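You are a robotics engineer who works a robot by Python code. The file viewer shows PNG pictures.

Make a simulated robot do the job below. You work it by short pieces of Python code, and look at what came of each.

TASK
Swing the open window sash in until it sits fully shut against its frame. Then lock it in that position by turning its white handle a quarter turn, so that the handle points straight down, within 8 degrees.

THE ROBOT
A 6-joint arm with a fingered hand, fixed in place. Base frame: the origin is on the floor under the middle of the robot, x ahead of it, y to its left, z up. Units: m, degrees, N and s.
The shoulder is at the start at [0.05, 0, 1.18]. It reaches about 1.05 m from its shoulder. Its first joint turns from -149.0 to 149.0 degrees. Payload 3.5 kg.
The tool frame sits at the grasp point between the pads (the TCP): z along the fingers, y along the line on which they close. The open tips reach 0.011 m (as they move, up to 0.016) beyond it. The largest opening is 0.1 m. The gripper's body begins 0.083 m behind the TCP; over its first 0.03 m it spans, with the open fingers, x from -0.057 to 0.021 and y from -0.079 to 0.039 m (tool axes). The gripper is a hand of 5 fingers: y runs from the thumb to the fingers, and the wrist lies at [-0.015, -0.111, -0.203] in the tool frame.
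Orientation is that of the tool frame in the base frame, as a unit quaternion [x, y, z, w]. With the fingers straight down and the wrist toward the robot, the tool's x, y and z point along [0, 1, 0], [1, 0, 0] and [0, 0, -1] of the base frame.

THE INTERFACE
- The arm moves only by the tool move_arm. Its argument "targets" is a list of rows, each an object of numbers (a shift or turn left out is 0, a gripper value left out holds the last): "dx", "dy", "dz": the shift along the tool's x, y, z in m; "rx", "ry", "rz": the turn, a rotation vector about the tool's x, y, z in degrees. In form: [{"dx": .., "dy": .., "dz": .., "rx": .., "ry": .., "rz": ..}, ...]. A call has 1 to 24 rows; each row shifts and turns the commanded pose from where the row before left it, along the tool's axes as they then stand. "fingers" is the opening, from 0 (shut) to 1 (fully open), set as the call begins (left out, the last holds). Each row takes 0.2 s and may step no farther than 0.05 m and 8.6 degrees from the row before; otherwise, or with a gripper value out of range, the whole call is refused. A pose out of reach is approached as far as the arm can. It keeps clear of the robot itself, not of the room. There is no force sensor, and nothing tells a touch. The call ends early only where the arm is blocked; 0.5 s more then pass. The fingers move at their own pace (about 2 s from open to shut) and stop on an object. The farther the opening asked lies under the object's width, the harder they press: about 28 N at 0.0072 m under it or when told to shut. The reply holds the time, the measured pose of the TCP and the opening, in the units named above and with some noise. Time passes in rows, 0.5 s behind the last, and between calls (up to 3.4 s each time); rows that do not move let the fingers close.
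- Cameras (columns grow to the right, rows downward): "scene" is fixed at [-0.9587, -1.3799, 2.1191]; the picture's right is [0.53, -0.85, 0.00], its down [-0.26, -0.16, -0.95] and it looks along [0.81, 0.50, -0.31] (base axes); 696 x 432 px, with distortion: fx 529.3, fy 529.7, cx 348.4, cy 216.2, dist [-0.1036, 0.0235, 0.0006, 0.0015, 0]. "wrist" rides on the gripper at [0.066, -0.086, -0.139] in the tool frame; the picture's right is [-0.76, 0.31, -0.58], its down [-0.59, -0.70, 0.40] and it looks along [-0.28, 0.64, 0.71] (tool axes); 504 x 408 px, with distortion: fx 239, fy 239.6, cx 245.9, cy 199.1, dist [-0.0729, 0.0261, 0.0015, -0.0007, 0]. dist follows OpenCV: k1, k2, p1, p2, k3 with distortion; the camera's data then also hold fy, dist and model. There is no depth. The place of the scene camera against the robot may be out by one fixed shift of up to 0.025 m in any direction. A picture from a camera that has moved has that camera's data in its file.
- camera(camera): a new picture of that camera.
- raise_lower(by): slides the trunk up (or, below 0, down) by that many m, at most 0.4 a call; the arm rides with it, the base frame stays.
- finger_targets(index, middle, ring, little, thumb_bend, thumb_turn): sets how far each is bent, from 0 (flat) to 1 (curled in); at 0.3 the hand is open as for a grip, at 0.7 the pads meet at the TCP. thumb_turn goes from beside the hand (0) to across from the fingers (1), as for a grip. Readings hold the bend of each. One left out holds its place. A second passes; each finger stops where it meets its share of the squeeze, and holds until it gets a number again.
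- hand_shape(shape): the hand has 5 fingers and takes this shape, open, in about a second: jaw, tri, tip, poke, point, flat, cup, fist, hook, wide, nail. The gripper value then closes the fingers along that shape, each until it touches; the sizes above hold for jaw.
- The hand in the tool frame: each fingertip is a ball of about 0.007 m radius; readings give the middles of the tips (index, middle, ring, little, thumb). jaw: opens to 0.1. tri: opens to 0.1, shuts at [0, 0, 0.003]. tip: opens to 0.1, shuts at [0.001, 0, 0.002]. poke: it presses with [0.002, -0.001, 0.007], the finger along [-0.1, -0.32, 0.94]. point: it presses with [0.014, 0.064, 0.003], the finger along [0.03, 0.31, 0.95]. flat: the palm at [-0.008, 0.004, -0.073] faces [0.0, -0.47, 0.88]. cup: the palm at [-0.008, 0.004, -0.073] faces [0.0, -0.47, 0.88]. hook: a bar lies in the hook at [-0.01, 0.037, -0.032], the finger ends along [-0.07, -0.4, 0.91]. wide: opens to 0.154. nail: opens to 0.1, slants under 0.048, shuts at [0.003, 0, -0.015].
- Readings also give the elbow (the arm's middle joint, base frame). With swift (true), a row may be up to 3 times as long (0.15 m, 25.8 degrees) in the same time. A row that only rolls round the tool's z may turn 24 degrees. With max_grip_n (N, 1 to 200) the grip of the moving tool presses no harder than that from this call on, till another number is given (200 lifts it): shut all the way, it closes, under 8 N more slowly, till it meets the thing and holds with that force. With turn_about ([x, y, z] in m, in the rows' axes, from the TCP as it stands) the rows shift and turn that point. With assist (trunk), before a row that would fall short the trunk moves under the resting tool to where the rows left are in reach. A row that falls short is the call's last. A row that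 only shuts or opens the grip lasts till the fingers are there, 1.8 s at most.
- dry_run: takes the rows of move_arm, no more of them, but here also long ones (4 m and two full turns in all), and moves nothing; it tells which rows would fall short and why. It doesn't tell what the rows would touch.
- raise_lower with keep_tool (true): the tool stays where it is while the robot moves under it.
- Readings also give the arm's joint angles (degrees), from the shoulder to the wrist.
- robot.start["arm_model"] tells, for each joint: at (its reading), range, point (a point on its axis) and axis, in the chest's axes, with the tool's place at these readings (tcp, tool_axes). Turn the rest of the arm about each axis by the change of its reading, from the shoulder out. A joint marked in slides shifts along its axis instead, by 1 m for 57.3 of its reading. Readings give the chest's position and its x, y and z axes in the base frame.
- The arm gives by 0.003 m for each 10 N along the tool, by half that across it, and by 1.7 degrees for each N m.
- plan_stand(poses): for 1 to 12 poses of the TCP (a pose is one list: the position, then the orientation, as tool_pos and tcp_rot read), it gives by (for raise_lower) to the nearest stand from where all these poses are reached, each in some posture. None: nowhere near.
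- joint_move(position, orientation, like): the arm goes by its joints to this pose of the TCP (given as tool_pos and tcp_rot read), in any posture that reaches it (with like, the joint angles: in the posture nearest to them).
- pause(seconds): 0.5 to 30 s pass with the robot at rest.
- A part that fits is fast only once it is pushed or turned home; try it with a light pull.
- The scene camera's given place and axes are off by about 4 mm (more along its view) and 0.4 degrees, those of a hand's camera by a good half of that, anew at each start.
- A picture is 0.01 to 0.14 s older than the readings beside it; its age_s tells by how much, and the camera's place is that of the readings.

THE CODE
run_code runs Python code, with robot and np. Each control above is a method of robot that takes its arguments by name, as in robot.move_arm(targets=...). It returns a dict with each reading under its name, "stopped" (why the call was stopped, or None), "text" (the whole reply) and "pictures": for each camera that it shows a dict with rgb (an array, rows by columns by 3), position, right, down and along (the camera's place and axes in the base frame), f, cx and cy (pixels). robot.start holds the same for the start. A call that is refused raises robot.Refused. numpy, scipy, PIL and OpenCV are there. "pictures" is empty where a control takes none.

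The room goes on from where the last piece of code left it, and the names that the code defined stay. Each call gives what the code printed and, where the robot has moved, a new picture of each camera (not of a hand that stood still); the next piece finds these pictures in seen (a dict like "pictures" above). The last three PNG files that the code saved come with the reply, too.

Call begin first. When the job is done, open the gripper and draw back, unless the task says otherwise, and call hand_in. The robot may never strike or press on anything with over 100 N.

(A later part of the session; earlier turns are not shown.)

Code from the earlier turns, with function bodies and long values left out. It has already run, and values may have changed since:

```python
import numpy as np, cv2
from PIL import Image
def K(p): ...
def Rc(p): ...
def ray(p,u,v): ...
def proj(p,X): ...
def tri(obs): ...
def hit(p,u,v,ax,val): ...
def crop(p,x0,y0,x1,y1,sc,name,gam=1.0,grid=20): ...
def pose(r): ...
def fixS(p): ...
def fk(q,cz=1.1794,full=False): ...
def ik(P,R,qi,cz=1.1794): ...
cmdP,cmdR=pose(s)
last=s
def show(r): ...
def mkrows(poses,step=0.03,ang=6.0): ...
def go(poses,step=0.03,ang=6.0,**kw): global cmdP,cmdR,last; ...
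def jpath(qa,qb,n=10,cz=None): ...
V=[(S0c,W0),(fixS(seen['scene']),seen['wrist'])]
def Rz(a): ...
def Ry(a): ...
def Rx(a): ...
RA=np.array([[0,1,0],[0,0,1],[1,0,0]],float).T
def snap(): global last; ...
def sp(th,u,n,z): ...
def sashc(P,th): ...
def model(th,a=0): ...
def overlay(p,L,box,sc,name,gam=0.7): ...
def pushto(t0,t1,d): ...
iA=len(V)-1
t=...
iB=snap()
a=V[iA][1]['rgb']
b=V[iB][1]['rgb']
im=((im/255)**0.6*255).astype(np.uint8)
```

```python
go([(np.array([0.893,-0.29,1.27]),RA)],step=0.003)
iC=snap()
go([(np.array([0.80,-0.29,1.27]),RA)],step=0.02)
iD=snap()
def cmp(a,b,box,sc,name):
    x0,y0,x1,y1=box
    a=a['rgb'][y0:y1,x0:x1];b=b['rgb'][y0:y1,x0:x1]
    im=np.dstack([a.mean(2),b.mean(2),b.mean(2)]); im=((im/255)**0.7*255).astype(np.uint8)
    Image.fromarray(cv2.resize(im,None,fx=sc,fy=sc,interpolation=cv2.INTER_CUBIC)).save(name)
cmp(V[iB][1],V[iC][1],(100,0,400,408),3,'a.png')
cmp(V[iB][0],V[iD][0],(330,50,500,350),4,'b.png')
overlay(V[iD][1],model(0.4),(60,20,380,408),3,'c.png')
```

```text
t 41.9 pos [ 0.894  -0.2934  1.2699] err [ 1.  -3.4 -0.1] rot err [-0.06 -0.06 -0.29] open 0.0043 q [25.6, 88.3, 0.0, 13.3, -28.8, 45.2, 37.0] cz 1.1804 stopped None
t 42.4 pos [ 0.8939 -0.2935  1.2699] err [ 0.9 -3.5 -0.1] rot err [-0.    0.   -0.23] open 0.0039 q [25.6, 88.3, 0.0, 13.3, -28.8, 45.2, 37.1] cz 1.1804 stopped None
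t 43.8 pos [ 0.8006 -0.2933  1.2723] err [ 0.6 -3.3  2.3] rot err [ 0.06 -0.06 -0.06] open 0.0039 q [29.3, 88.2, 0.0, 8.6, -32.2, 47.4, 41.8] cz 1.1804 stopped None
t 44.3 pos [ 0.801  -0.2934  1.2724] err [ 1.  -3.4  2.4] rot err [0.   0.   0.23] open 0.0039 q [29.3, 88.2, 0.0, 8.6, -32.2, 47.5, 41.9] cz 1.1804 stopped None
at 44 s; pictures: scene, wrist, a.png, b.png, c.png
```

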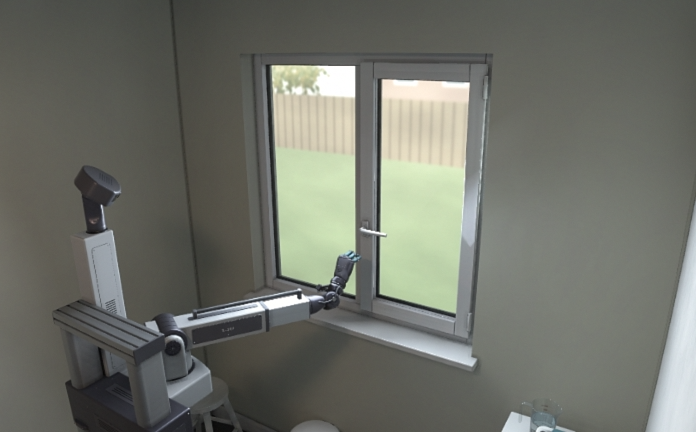

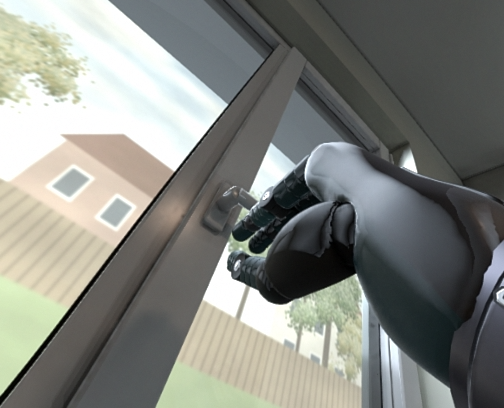

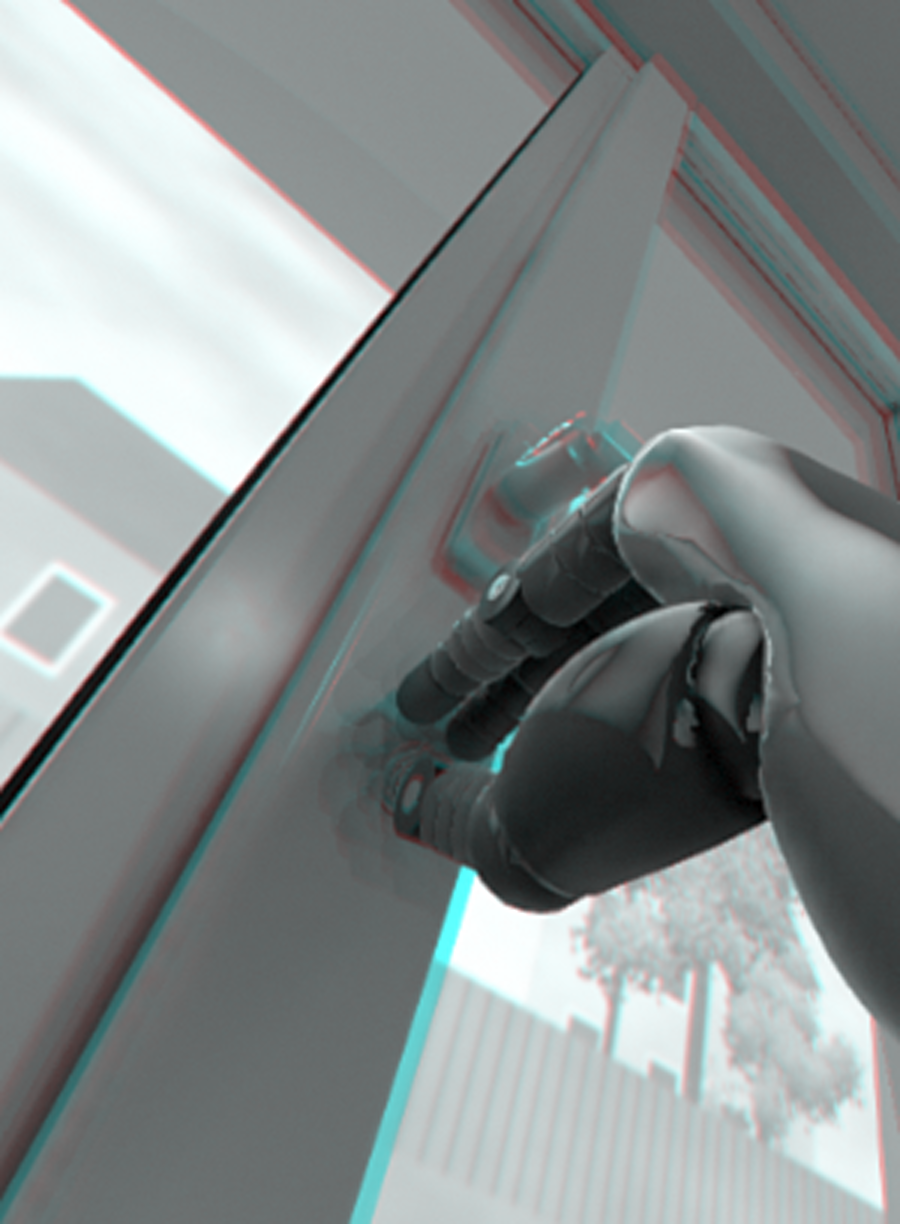

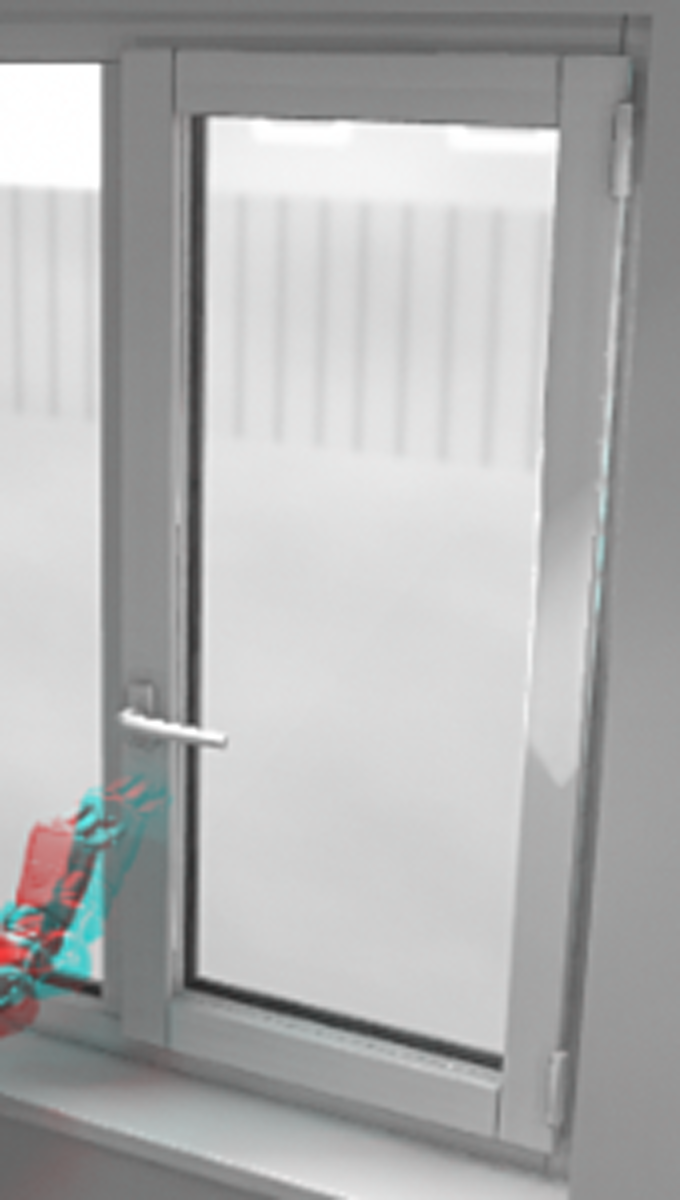

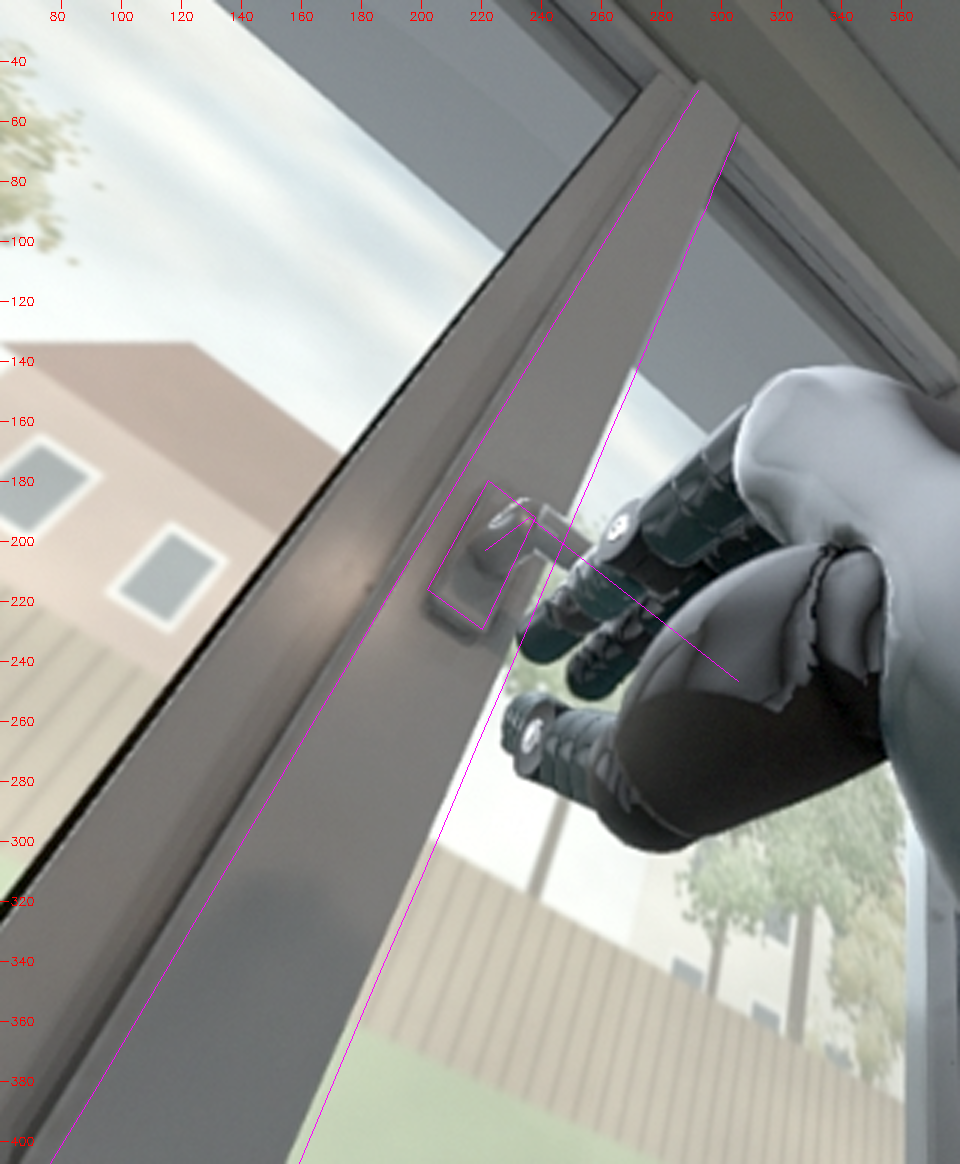

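```python
q=last['joint angles']
cands=[(np.array([0.81,-0.36,1.37]),RA),(np.array([0.80,-0.42,1.40]),RA),(np.array([0.80,-0.33,1.44]),Rz(-5)@Ry(10)@RA)]
for P_,R_ in cands: print(ik(P_,R_,q))
go([cands[0]],fingers=0.8); i1=snap()
go([cands[1]]); i2=snap()
go([cands[2]]); i3=snap()
for i,n in ((i1,'a'),(i2,'b'),(i3,'c')):
    c=proj(V[i][1],sp(0.4,0.46,-0.03,1.369))[0].astype(int)
    x0=int(np.clip(c[0]-80,0,344));y0=int(np.clip(c[1]-70,0,268))
    crop(V[i][1],x0,y0,x0+160,y0+140,7,n+'.png',0.6,10)
```

```text
(array([ 33.9269,  96.7723,   0.    ,  11.1816, -40.6163,  43.2313,  54.0319]), np.float64(1.9384077610396006e-29))
(array([ 38.4765,  98.9295,   0.    ,  12.9702, -44.9466,  44.712 ,  60.9081]), np.float64(5.975076892171398e-24))
(array([ 31.5353, 106.7088,   0.    ,   9.6658, -62.6251,  26.6419,  72.6796]), np.float64(5.084118172094014e-25))
t 46.1 pos [ 0.8118 -0.362   1.3711] err [ 1.8 -2.   1.1] rot err [0.   0.   0.23] open 0.0796 q [34.0, 96.8, 0.0, 11.4, -40.8, 43.3, 54.4] cz 1.1804 stopped None
t 46.6 pos [ 0.8119 -0.362   1.3711] err [ 1.9 -2.   1.1] rot err [ 0.23 -0.11  0.11] open 0.0796 q [34.0, 96.8, 0.0, 11.4, -40.8, 43.3, 54.4] cz 1.1804 stopped None
t 47.8 pos [ 0.8031 -0.4239  1.3993] err [ 3.1 -3.9 -0.7] rot err [0.   0.   0.23] open 0.0797 q [38.5, 98.8, 0.0, 13.3, -45.0, 44.9, 61.0] cz 1.1804 stopped None
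t 48.3 pos [ 0.8031 -0.4239  1.3991] err [ 3.1 -3.9 -0.9] rot err [ 0.06 -0.06  0.17] open 0.0797 q [38.5, 98.8, 0.0, 13.3, -44.9, 44.9, 61.0] cz 1.1804 stopped None
t 49.5 pos [ 0.8048 -0.3333  1.441 ] err [ 4.8 -3.3  1. ] rot err [ 0.24  0.1  -0.2 ] open 0.0797 q [31.4, 106.5, 0.0, 10.0, -62.3, 26.3, 72.4] cz 1.1804 stopped None
t 50.0 pos [ 0.8042 -0.3331  1.44  ] err [ 4.2 -3.1  0. ] rot err [ 0.12 -0.01 -0.19] open 0.0797 q [31.5, 106.5, 0.0, 10.0, -62.2, 26.5, 72.3] cz 1.1804 stopped None
at 50 s; pictures: scene, wrist, a.png, b.png, c.png
```

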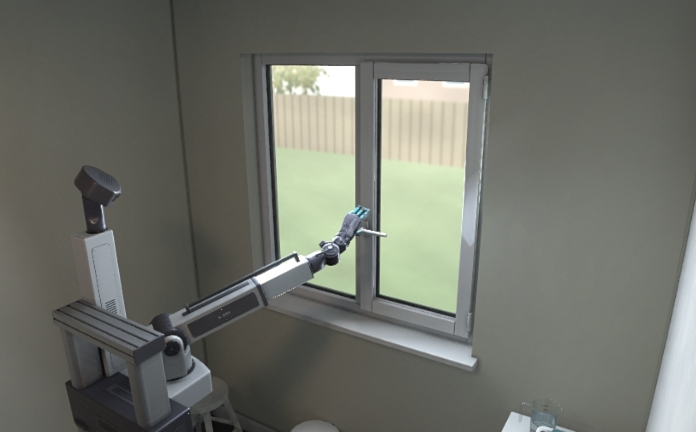

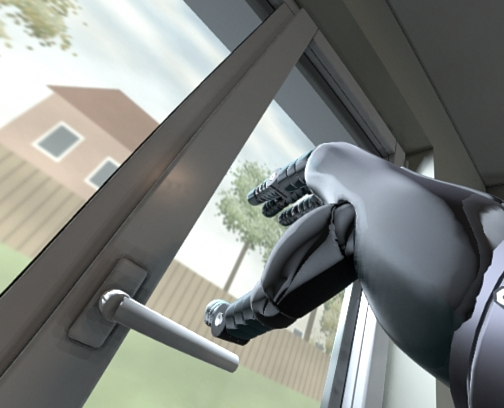

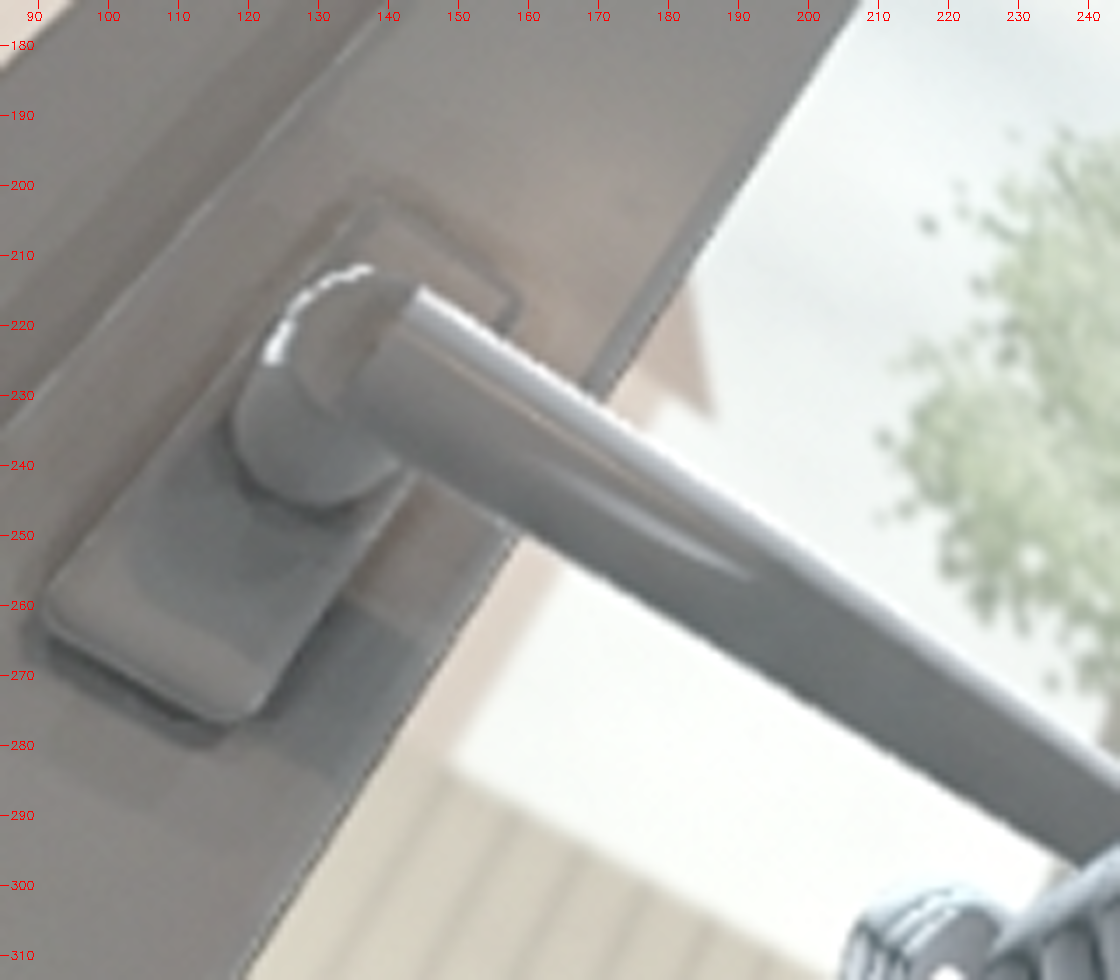

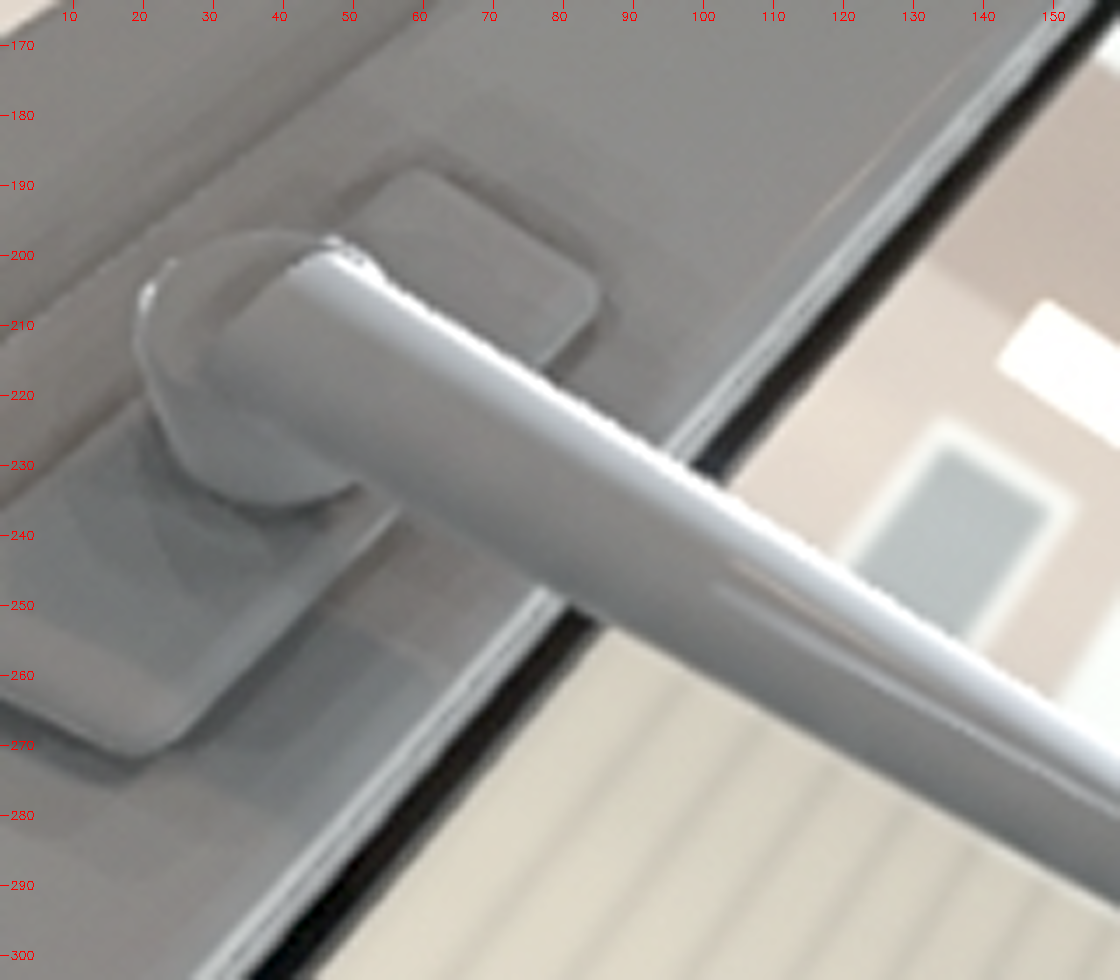

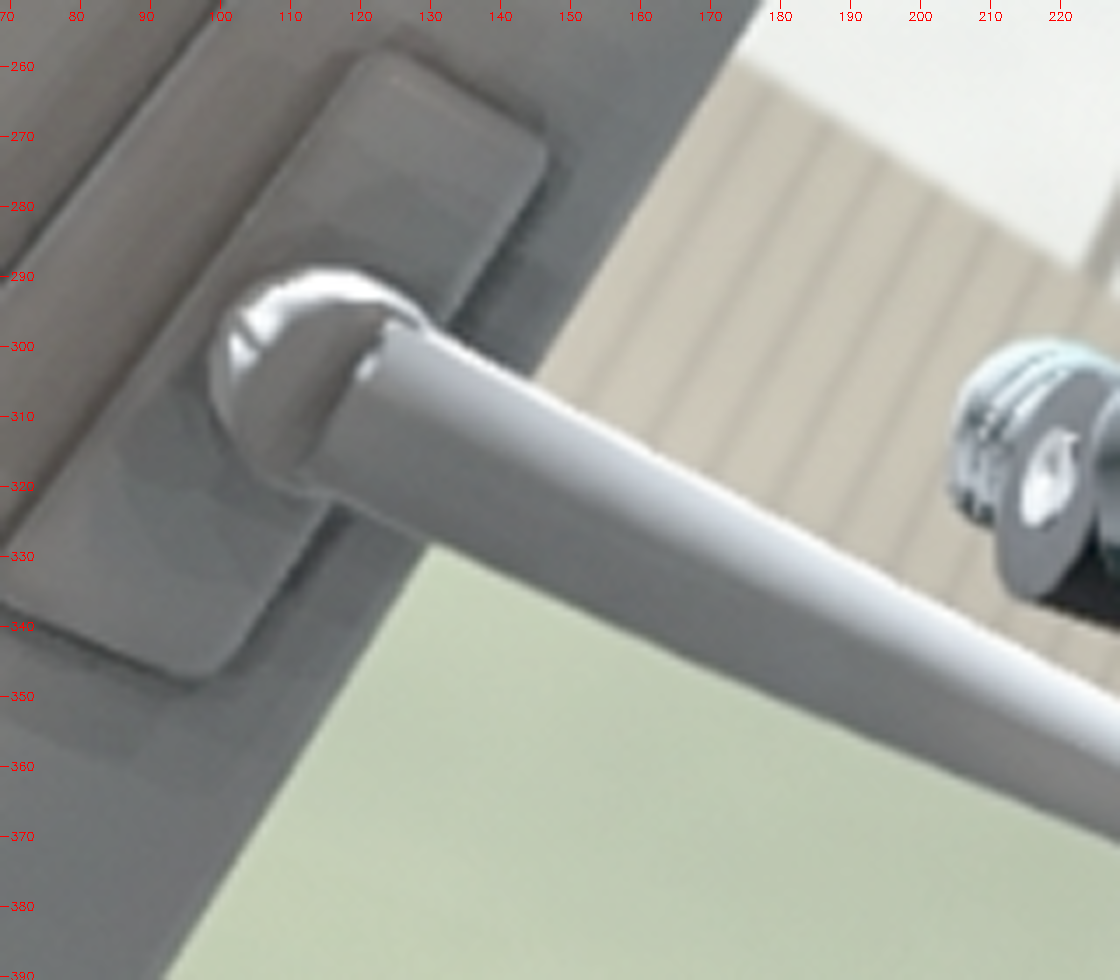

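```python
Wa,Wb,Wc=V[i1][1],V[i2][1],V[i3][1]
print('tl',tri([(Wa,137.5,201),(Wb,59,187.5),(Wc,121,257.5)]))
print('tr',tri([(Wa,158,216.5),(Wb,85,205.5),(Wc,146.5,272)]))
print('br',tri([(Wa,119,276),(Wb,20,271),(Wc,97.5,347)]))
print('bl',tri([(Wa,91,260.5),(Wc,67,334)]))
print('hub',tri([(Wa,137,223.5),(Wb,35.5,209.5),(Wc,116.5,307.5)]))
crop(Wb,140,230,300,370,6,'a.png',0.6,10)
crop(Wc,150,280,310,408,6,'b.png',0.6,10)
```

```text
tl (array([ 0.9079, -0.281 ,  1.403 ]), [array([-0.9,  0. ]), array([-0.6, -0. ]), array([ 1.5, -0.1])])
tr (array([ 0.91  , -0.3076,  1.403 ]), [array([0.2, 0.1]), array([ 0. , -0.1]), array([-0.2, -0. ])])
br (array([ 0.908 , -0.3081,  1.3341]), [array([-1.3, -0.3]), array([0.3, 0.1]), array([1.1, 0.2])])
bl (array([ 0.9091, -0.282 ,  1.334 ]), [array([-1.1, -0.1]), array([ 1.3, -0. ])])
hub (array([ 0.8696, -0.2945,  1.3673]), [array([-0.5, -0.3]), array([ 0.9, -0. ]), array([-0.1,  0.4])])
at 50 s; pictures: a.png, b.png
```

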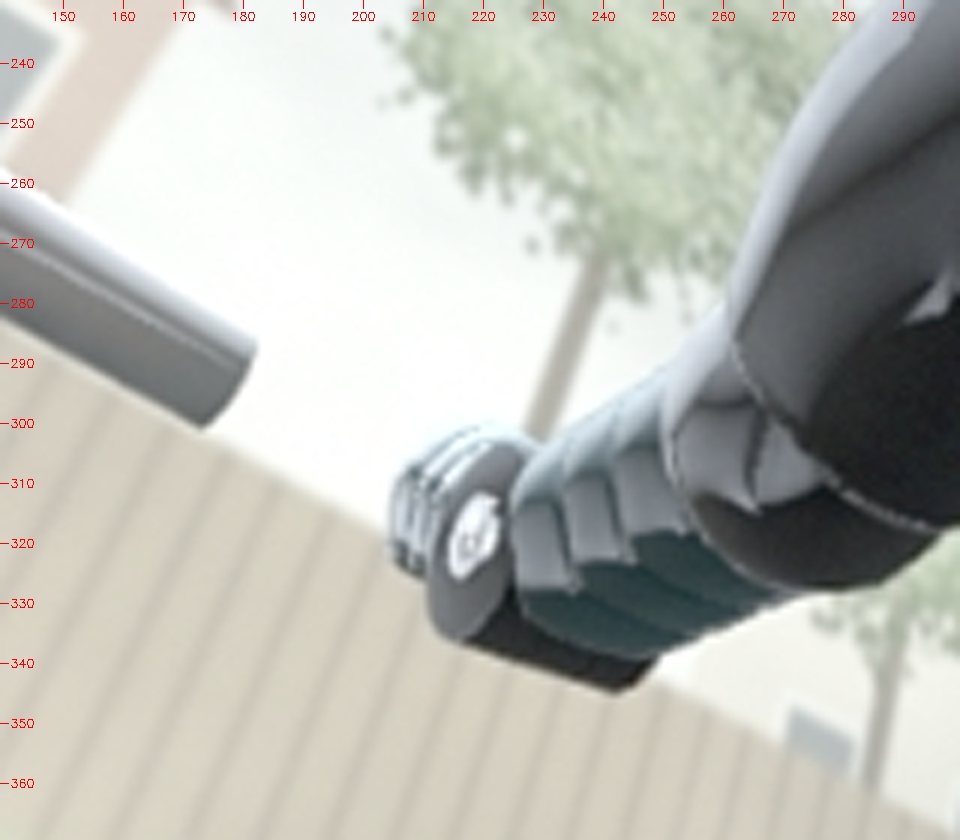

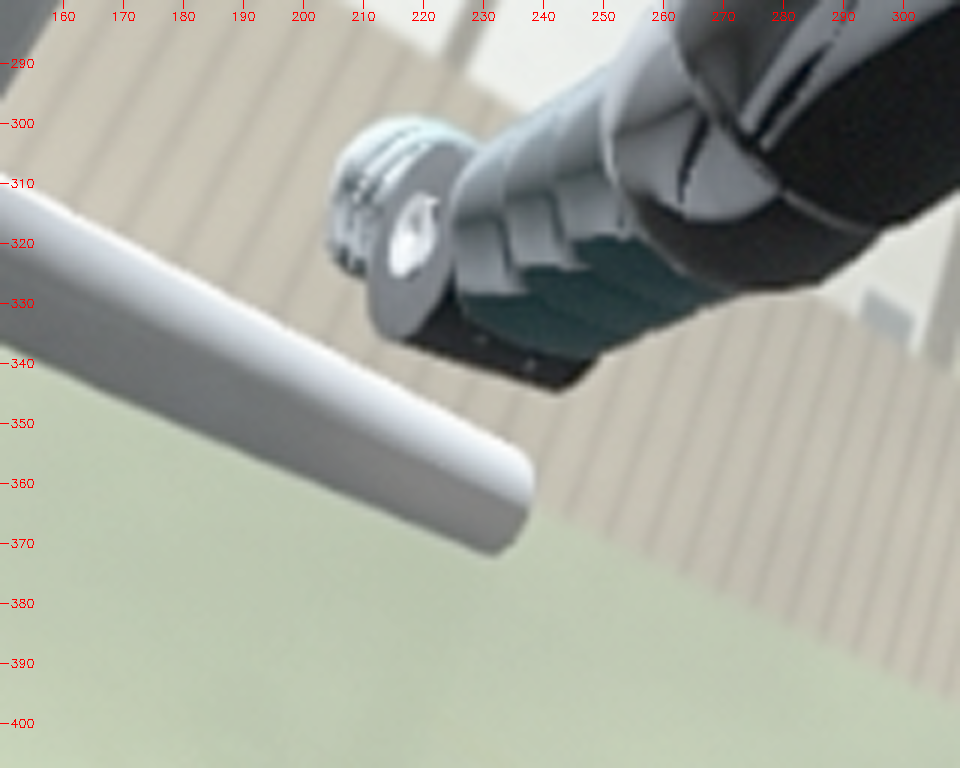

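```python
print('tip',tri([(Wb,177.5,293.5),(Wc,234,363)]))
OFF=np.array([0.002,-0.003,0.0007])
AX=np.array([0.877,-0.2945,1.368]); RG=0.07
def hp(a,dx=0,rg=None):
    return (AX+Rx(a)@[dx,-(rg or RG),0]-OFF, Rx(a)@RA)
go([hp(0,-0.07)],fingers=0.6)
go([hp(0,-0.025)],step=0.015)
go([hp(0,0)],step=0.006)
i4=snap(); print(last['fingertips'], 'want',AX+[0,-RG,0])
crop(V[i4][1],100,120,380,370,4,'a.png',0.6)
crop(V[i4][0],330,200,410,270,12,'b.png',0.7,10)
```

```text
tip (array([ 0.8735, -0.4164,  1.3684]), [array([ 0.9, -0.5]), array([-0.8,  0.5])])
t 51.3 pos [ 0.8092 -0.3642  1.3667] err [ 4.2 -2.7 -0.6] rot err [-0.11 -0.23  0.11] open 0.0602 q [34.3, 96.3, 0.0, 11.3, -40.5, 44.0, 54.0] cz 1.1804 stopped None
t 52.4 pos [ 0.8524 -0.3654  1.3663] err [ 2.4 -3.9 -1. ] rot err [-0.06 -0.06  0.06] open 0.0622 q [32.3, 96.0, 0.0, 13.4, -39.1, 42.9, 51.6] cz 1.1804 stopped None
t 53.7 pos [ 0.8766 -0.3634  1.3681] err [ 1.6 -1.9  0.8] rot err [-0.11 -0.11 -0.  ] open 0.0622 q [31.2, 96.0, 0.0, 14.6, -38.3, 42.2, 50.4] cz 1.1804 stopped None
t 54.2 pos [ 0.8764 -0.3633  1.3682] err [ 1.4 -1.8  0.9] rot err [-0.06 -0.06  0.06] open 0.0622 q [31.2, 96.0, 0.0, 14.6, -38.3, 42.2, 50.4] cz 1.1804 stopped None
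[[0.0061, 0.0364, 0.0046], [-0.0112, 0.0366, 0.0034], [-0.0273, 0.0373, -0.0003], [-0.0418, 0.0386, -0.014], [0.0, -0.0378, 0.0027]] want [ 0.877  -0.3645  1.368 ]
at 54 s; pictures: scene, wrist, a.png, b.png
```

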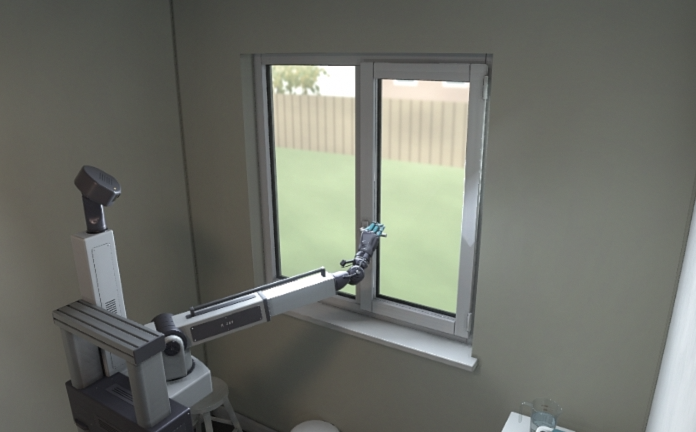

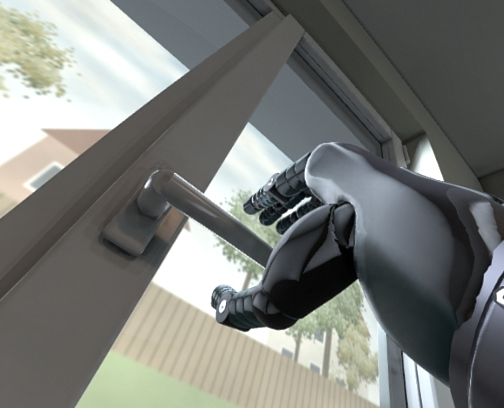

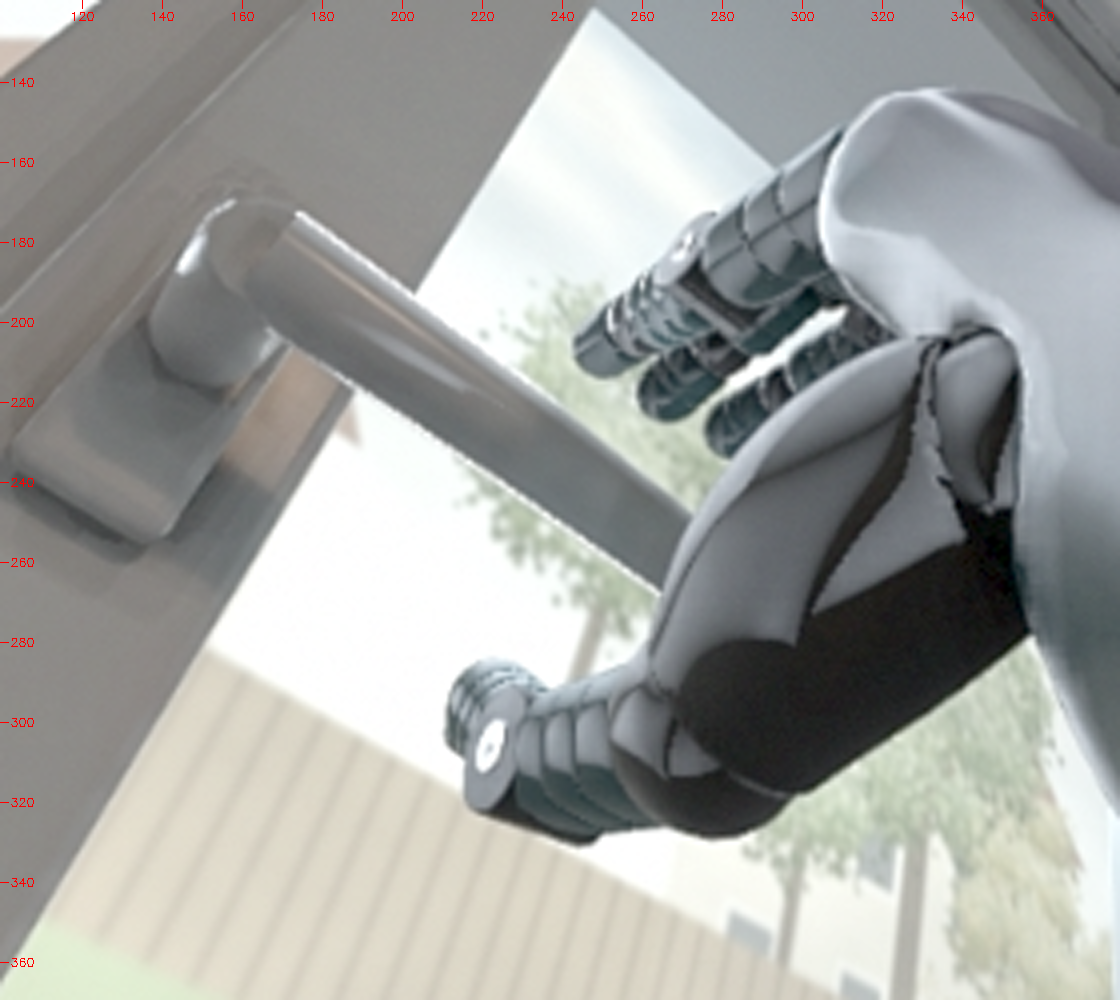

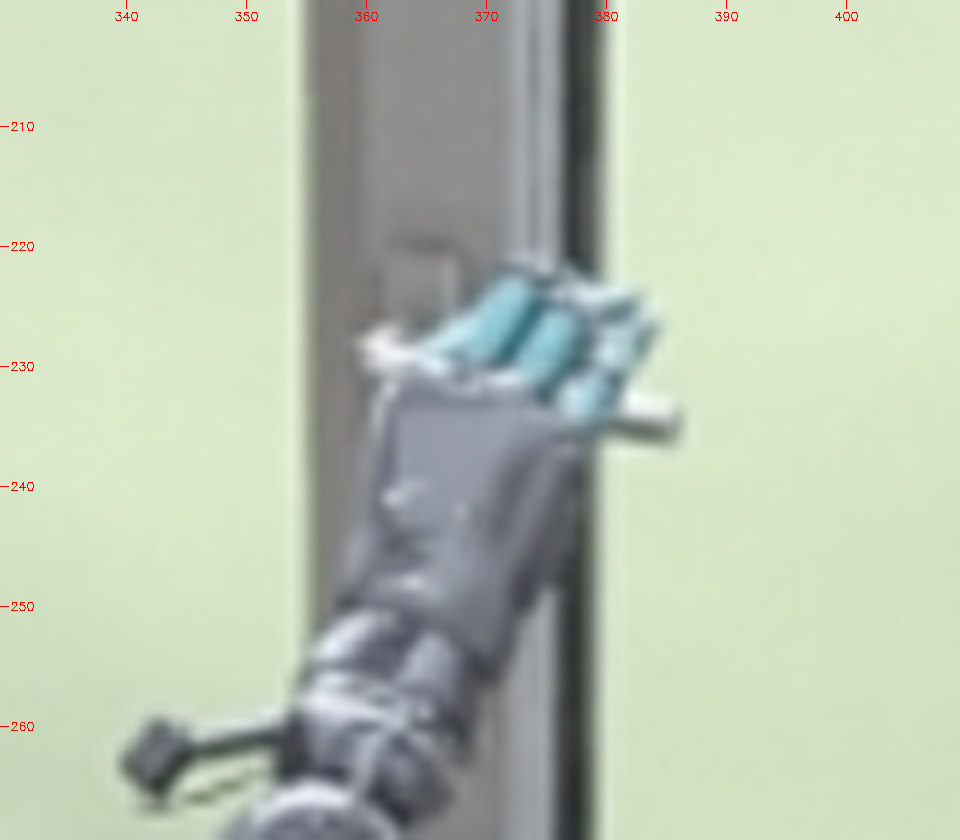

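```python
go([hp(0,-0.002)])
r=robot.move_arm(targets=[dict(dx=0)]*6,fingers=0.0,max_grip_n=28); last=r; show(r); print(r['text'])
i5=snap()
crop(V[i5][1],100,120,380,370,4,'a.png',0.6)
cmp(V[i4][1],V[i5][1],(0,0,400,408),2.5,'b.png')
```

```text
t 54.7 pos [ 0.8755 -0.3632  1.3687] err [ 2.5 -1.7  1.4] rot err [-0.11 -0.11  0.23] open 0.0622 q [31.3, 96.0, 0.0, 14.5, -38.3, 42.2, 50.5] cz 1.1804 stopped None
t 58.8 pos [ 0.8756 -0.3629  1.3683] err [ 2.6 -1.4  1. ] rot err [-0.11  0.    0.11] open 0.0003 q [31.3, 96.0, 0.0, 14.5, -38.3, 42.3, 50.4] cz 1.1804 stopped None
clock: 58.8
tool_pos: [0.8756, -0.3629, 1.3683]
tcp_rot: [0.499, 0.501, 0.5, 0.5]
opening: 0.0003
shape: jaw
bend: [0.66, 0.71, 0.69, 0.69, 0.7, 1.0]
fingertips: [[0.0058, 0.0137, 0.0028], [-0.0107, 0.0038, 0.004], [-0.0283, 0.0074, -0.0001], [-0.0428, 0.01, -0.0112], [0.001, -0.0021, 0.0029]]
joint angles: [31.3, 96.0, 0.0, 14.5, -38.3, 42.3, 50.4]
elbow: [0.5888, -0.3269, 1.249]
joints allow a turn about the tool's z of: [50.0, -190.0]
trunk travel left (down, up): [-0.675, 0.035]
chest position: [-0.0014, -0.0002, 1.1804]
chest axes: [[1.0, 0.0, 0.0005], [0.0, 1.0, 0.0002], [-0.0005, -0.0002, 1.0]]
t 59.3 pos [ 0.8756 -0.3629  1.3684] err [ 2.6 -1.4  1.1] rot err [-0.11  0.    0.11] open 0.0002 q [31.3, 96.0, 0.0, 14.5, -38.4, 42.3, 50.5] cz 1.1804 stopped None
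at 59 s; pictures: scene, wrist, a.png, b.png
```

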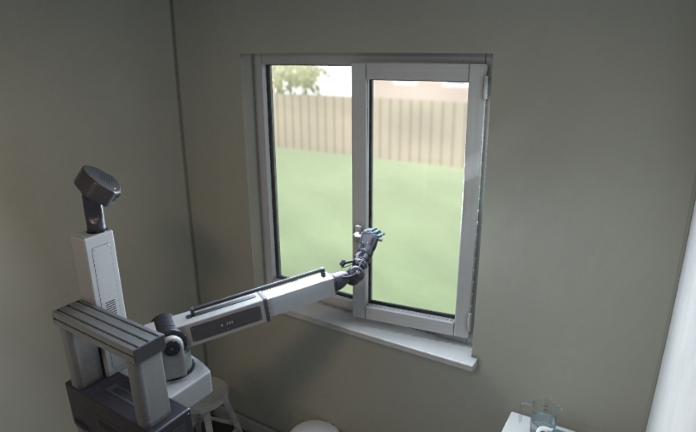

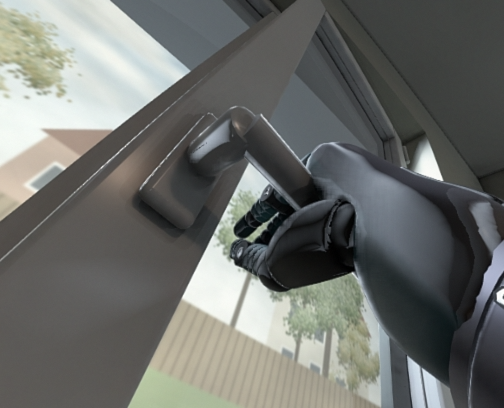

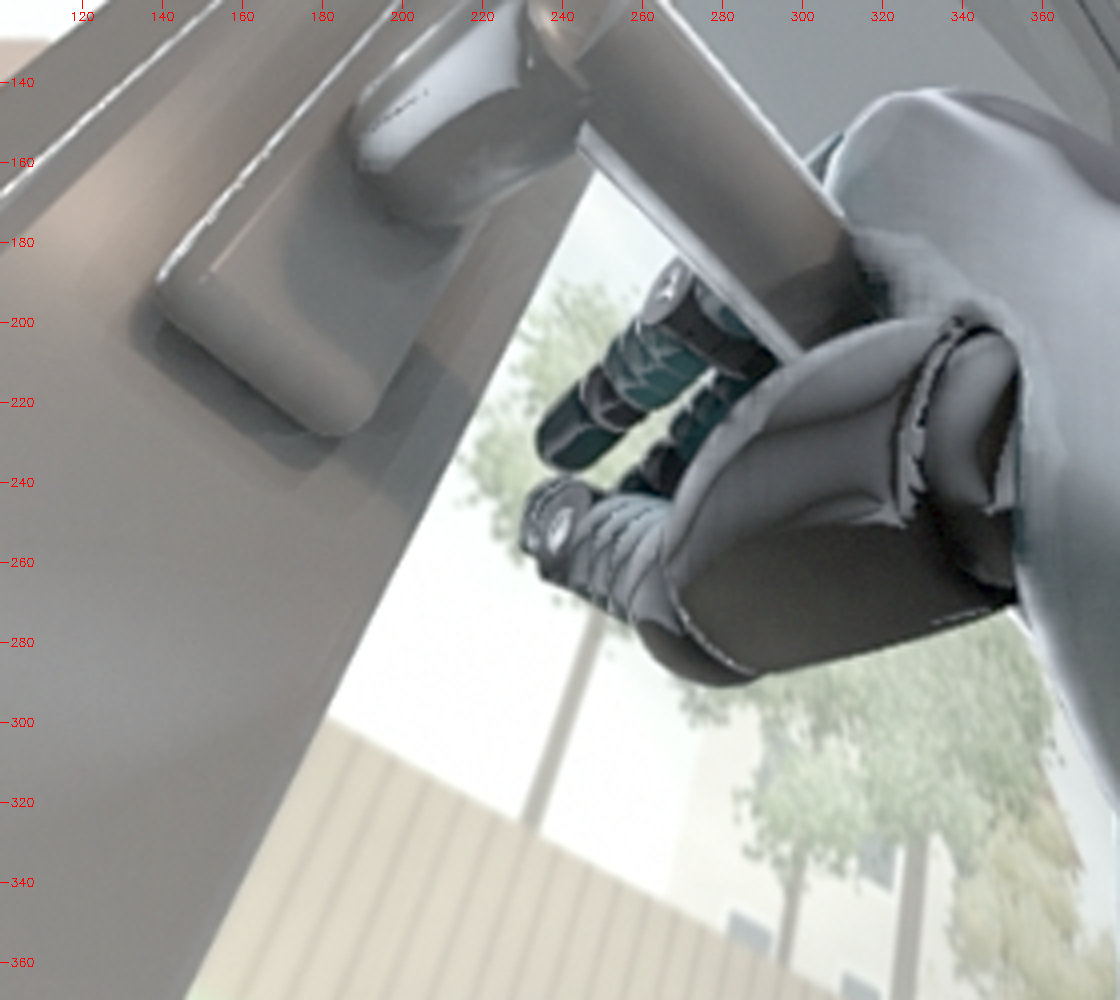

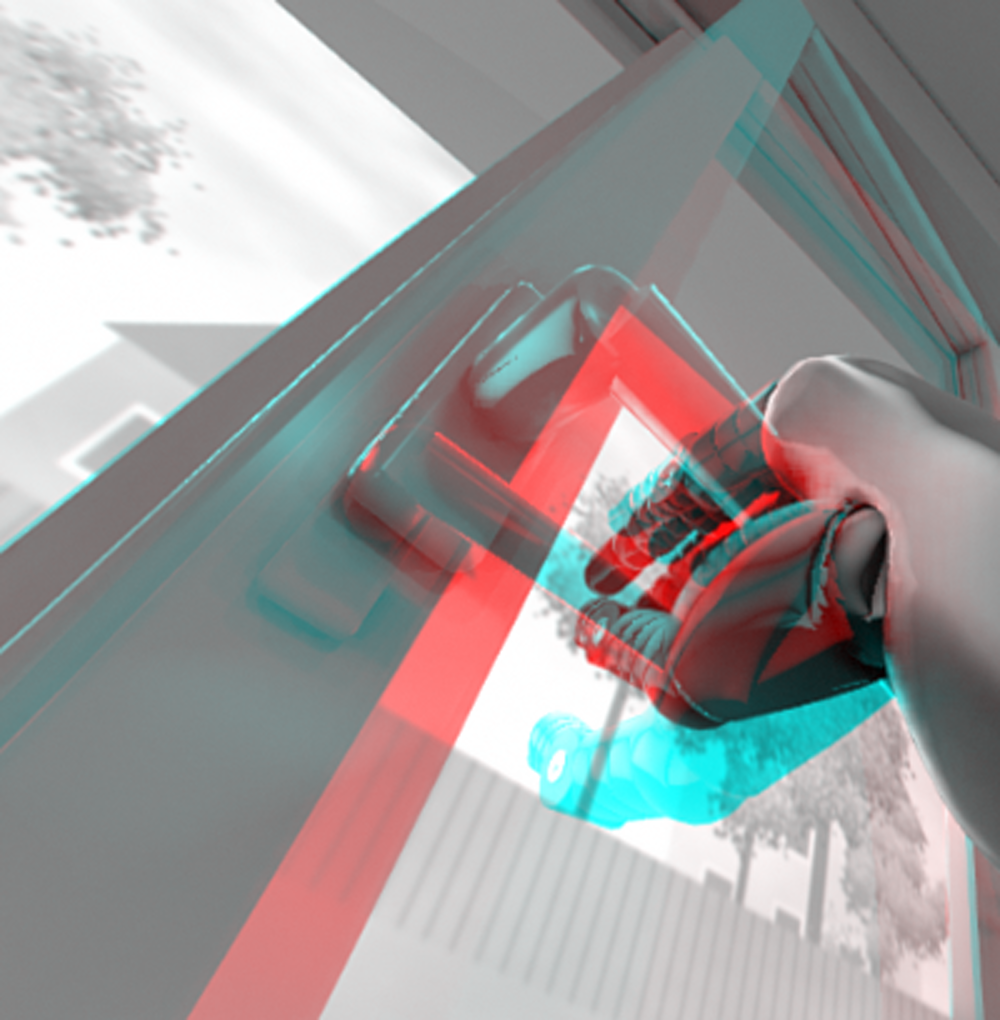

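```python
r=robot.move_arm(targets=[dict(dx=0)]*6,fingers=0.8,max_grip_n=200); last=r; show(r)
go([(np.array([0.765,-0.3615,1.3675]),RA)],step=0.01)
i6=snap()
crop(V[i6][1],60,120,380,370,3.5,'a.png',0.6)
overlay(V[i6][0],model(7),(320,200,490,350),6,'b.png')
```

```text
t 61.5 pos [ 0.8757 -0.3629  1.3682] err [ 2.7 -1.4  0.9] rot err [-0.11 -0.11  0.23] open 0.0797 q [31.3, 96.0, 0.0, 14.5, -38.3, 42.3, 50.4] cz 1.1804 stopped None
t 64.1 pos [ 0.7673 -0.3639  1.3665] err [ 2.3 -2.4 -1. ] rot err [-0.   -0.11 -0.11] open 0.0797 q [36.3, 96.7, 0.0, 9.4, -42.2, 44.9, 56.7] cz 1.1804 stopped None
t 64.6 pos [ 0.7678 -0.3638  1.3665] err [ 2.8 -2.3 -1. ] rot err [-0.06 -0.06  0.06] open 0.0797 q [36.3, 96.7, 0.0, 9.4, -42.3, 44.9, 56.7] cz 1.1804 stopped None
at 65 s; pictures: scene, wrist, a.png, b.png
```

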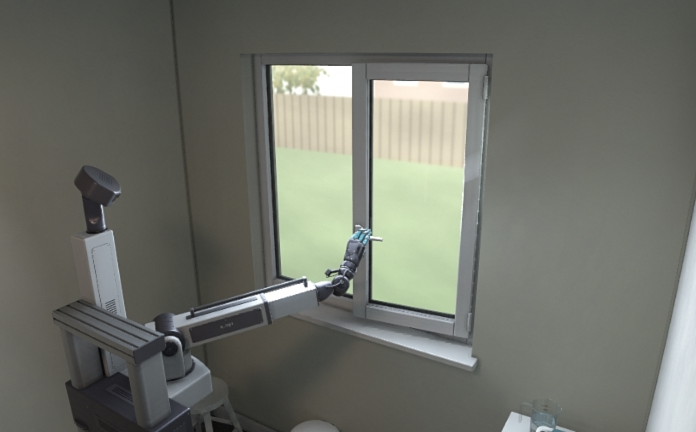

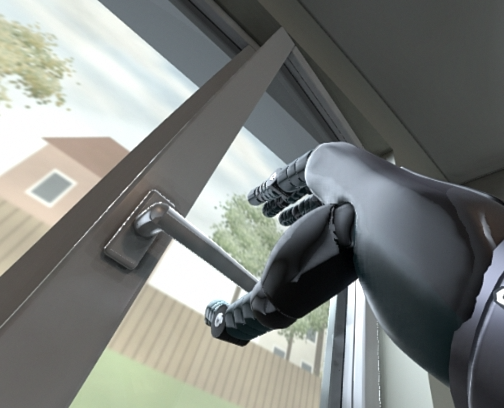

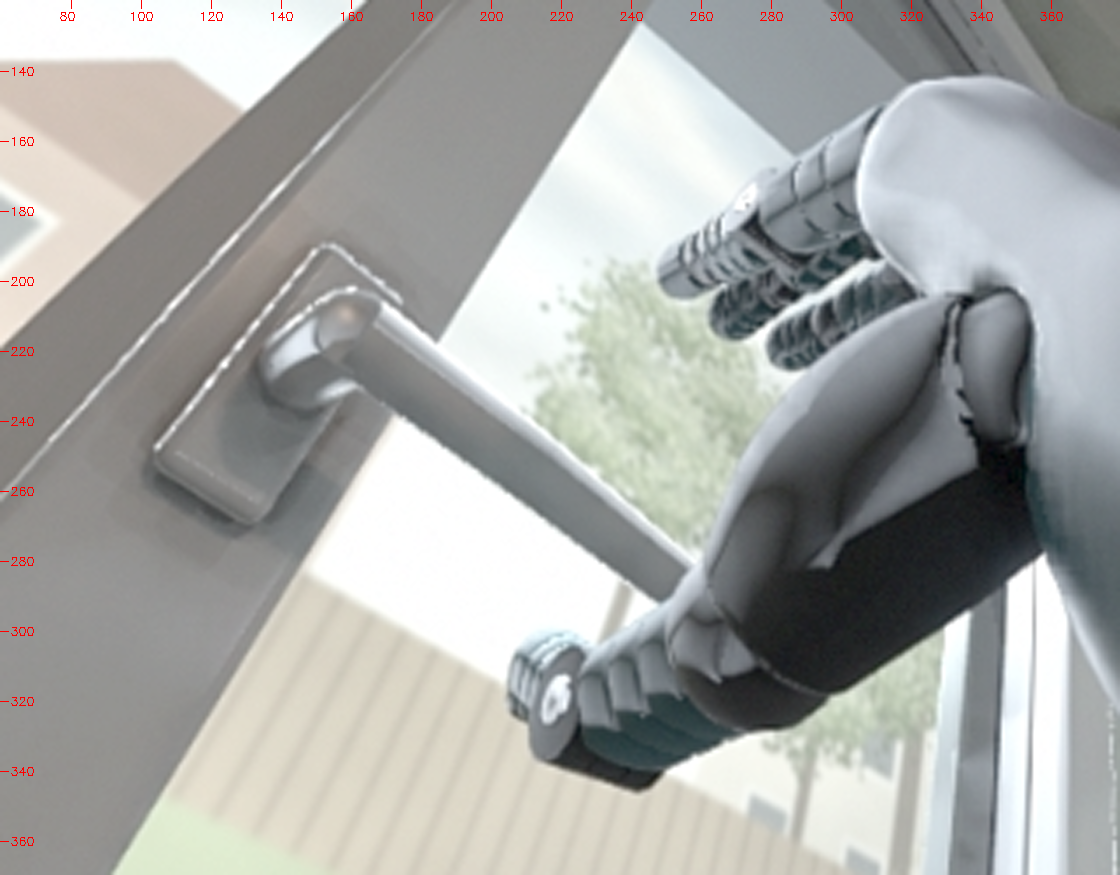

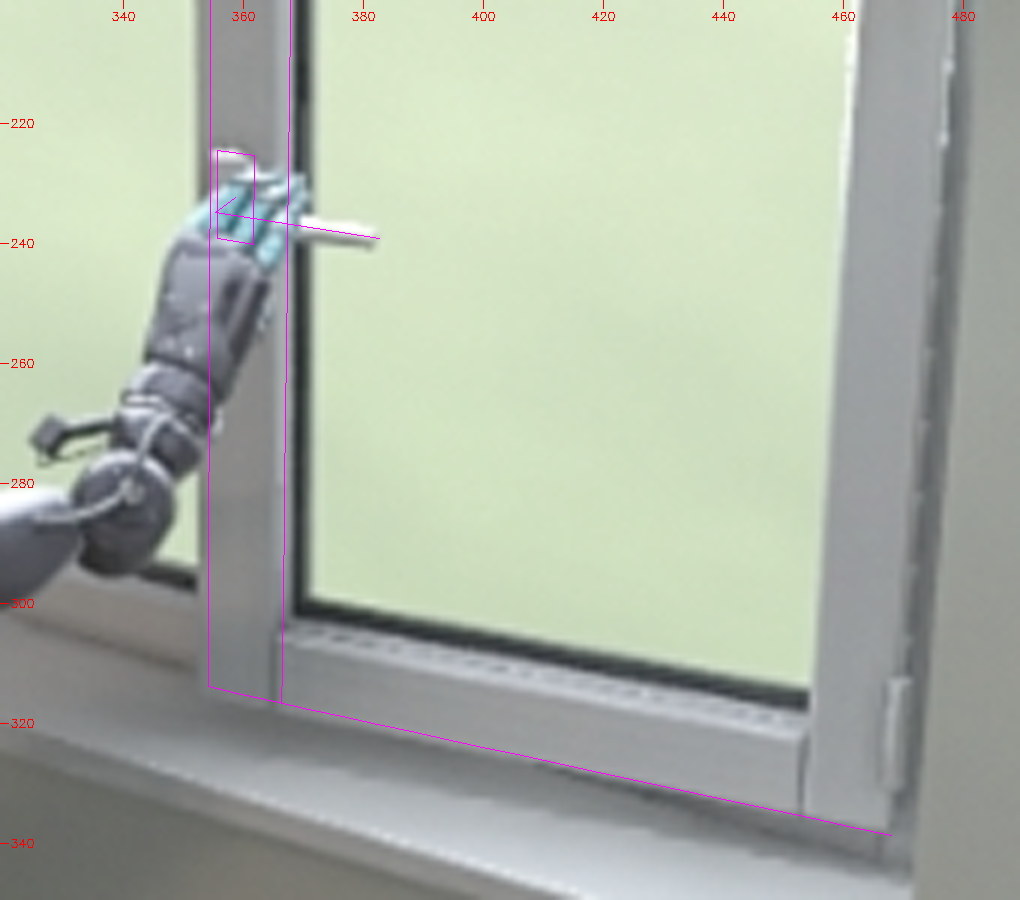

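```python
go([(np.array([0.765,-0.33,1.27]),Rz(8)@RA)],fingers=0.05)
go([(sp(8.5,0.495,-0.025,1.27),Rz(8.5)@RA)],step=0.015)
go([(sp(8.5,0.495,-0.006,1.27),Rz(8.5)@RA)],step=0.004)
pushto(8.5,2,0.5)
pushto(2,0.6,0.2)
t=0.6
for t1 in (0.35,0.1,-0.15):
    r=pushto(t,t1,0.25); t=t1
i7=snap()
cmp(V[iB][0],V[i7][0],(330,50,500,350),4,'b.png')
cmp(V[iB][1],V[i7][1],(100,0,400,408),3,'a.png')
```

```text
t 66.0 pos [ 0.7645 -0.3307  1.2682] err [-0.5 -0.7 -1.8] rot err [ 0.3  -0.15 -0.14] open 0.0195 q [35.8, 87.8, 0.0, 9.0, -41.3, 56.3, 56.1] cz 1.1804 stopped None
t 67.4 pos [ 0.8146 -0.3011  1.2699] err [ 1.5 -2.  -0.1] rot err [ 0.3  -0.15 -0.19] open 0.0077 q [31.4, 88.2, 0.0, 10.6, -39.1, 53.4, 52.7] cz 1.1804 stopped None
t 68.8 pos [ 0.8337 -0.3012  1.2707] err [ 1.8 -4.9  0.7] rot err [ 0.24 -0.1  -0.24] open 0.0041 q [30.4, 88.3, 0.0, 11.4, -38.6, 52.8, 51.9] cz 1.1804 stopped None
t 72.2 pos [ 0.8914 -0.2925  1.2702] err [ 3.7 -2.   0.2] rot err [ 0.17 -0.05  0.  ] open 0.0051 q [26.2, 88.3, 0.0, 13.3, -31.2, 46.7, 40.5] cz 1.1804 stopped None
t 73.8 pos [ 0.9002 -0.2927  1.2716] err [ 0.4 -2.6  1.6] rot err [ 0.12 -0.11  0.09] open 0.0052 q [25.6, 88.4, 0.0, 13.6, -29.3, 45.6, 38.0] cz 1.1804 stopped None
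t 74.5 pos [ 0.901  -0.2924  1.272 ] err [-1.  -2.4  2. ] rot err [ 0.17 -0.06  0.17] open 0.004 q [25.5, 88.4, 0.0, 13.7, -29.3, 45.5, 37.9] cz 1.1804 stopped None
t 74.9 pos [ 0.9011 -0.2925  1.2715] err [-3.  -2.5  1.5] rot err [ 0.17 -0.06 -0.04] open 0.004 q [25.4, 88.3, 0.0, 13.7, -28.8, 45.2, 37.2] cz 1.1794 stopped None
t 75.5 pos [ 0.9025 -0.2926  1.2704] err [-3.8 -2.6  0.4] rot err [ 0.11 -0.    0.26] open 0.0058 q [25.3, 88.3, 0.0, 13.7, -28.9, 45.1, 37.2] cz 1.1794 stopped None
t 76.0 pos [ 0.9029 -0.2927  1.27  ] err [-3.4 -2.7  0. ] rot err [ 0.11 -0.    0.26] open 0.0076 q [25.3, 88.3, 0.0, 13.7, -28.8, 45.1, 37.1] cz 1.1794 stopped None
at 76 s; pictures: scene, wrist, b.png, a.png
```

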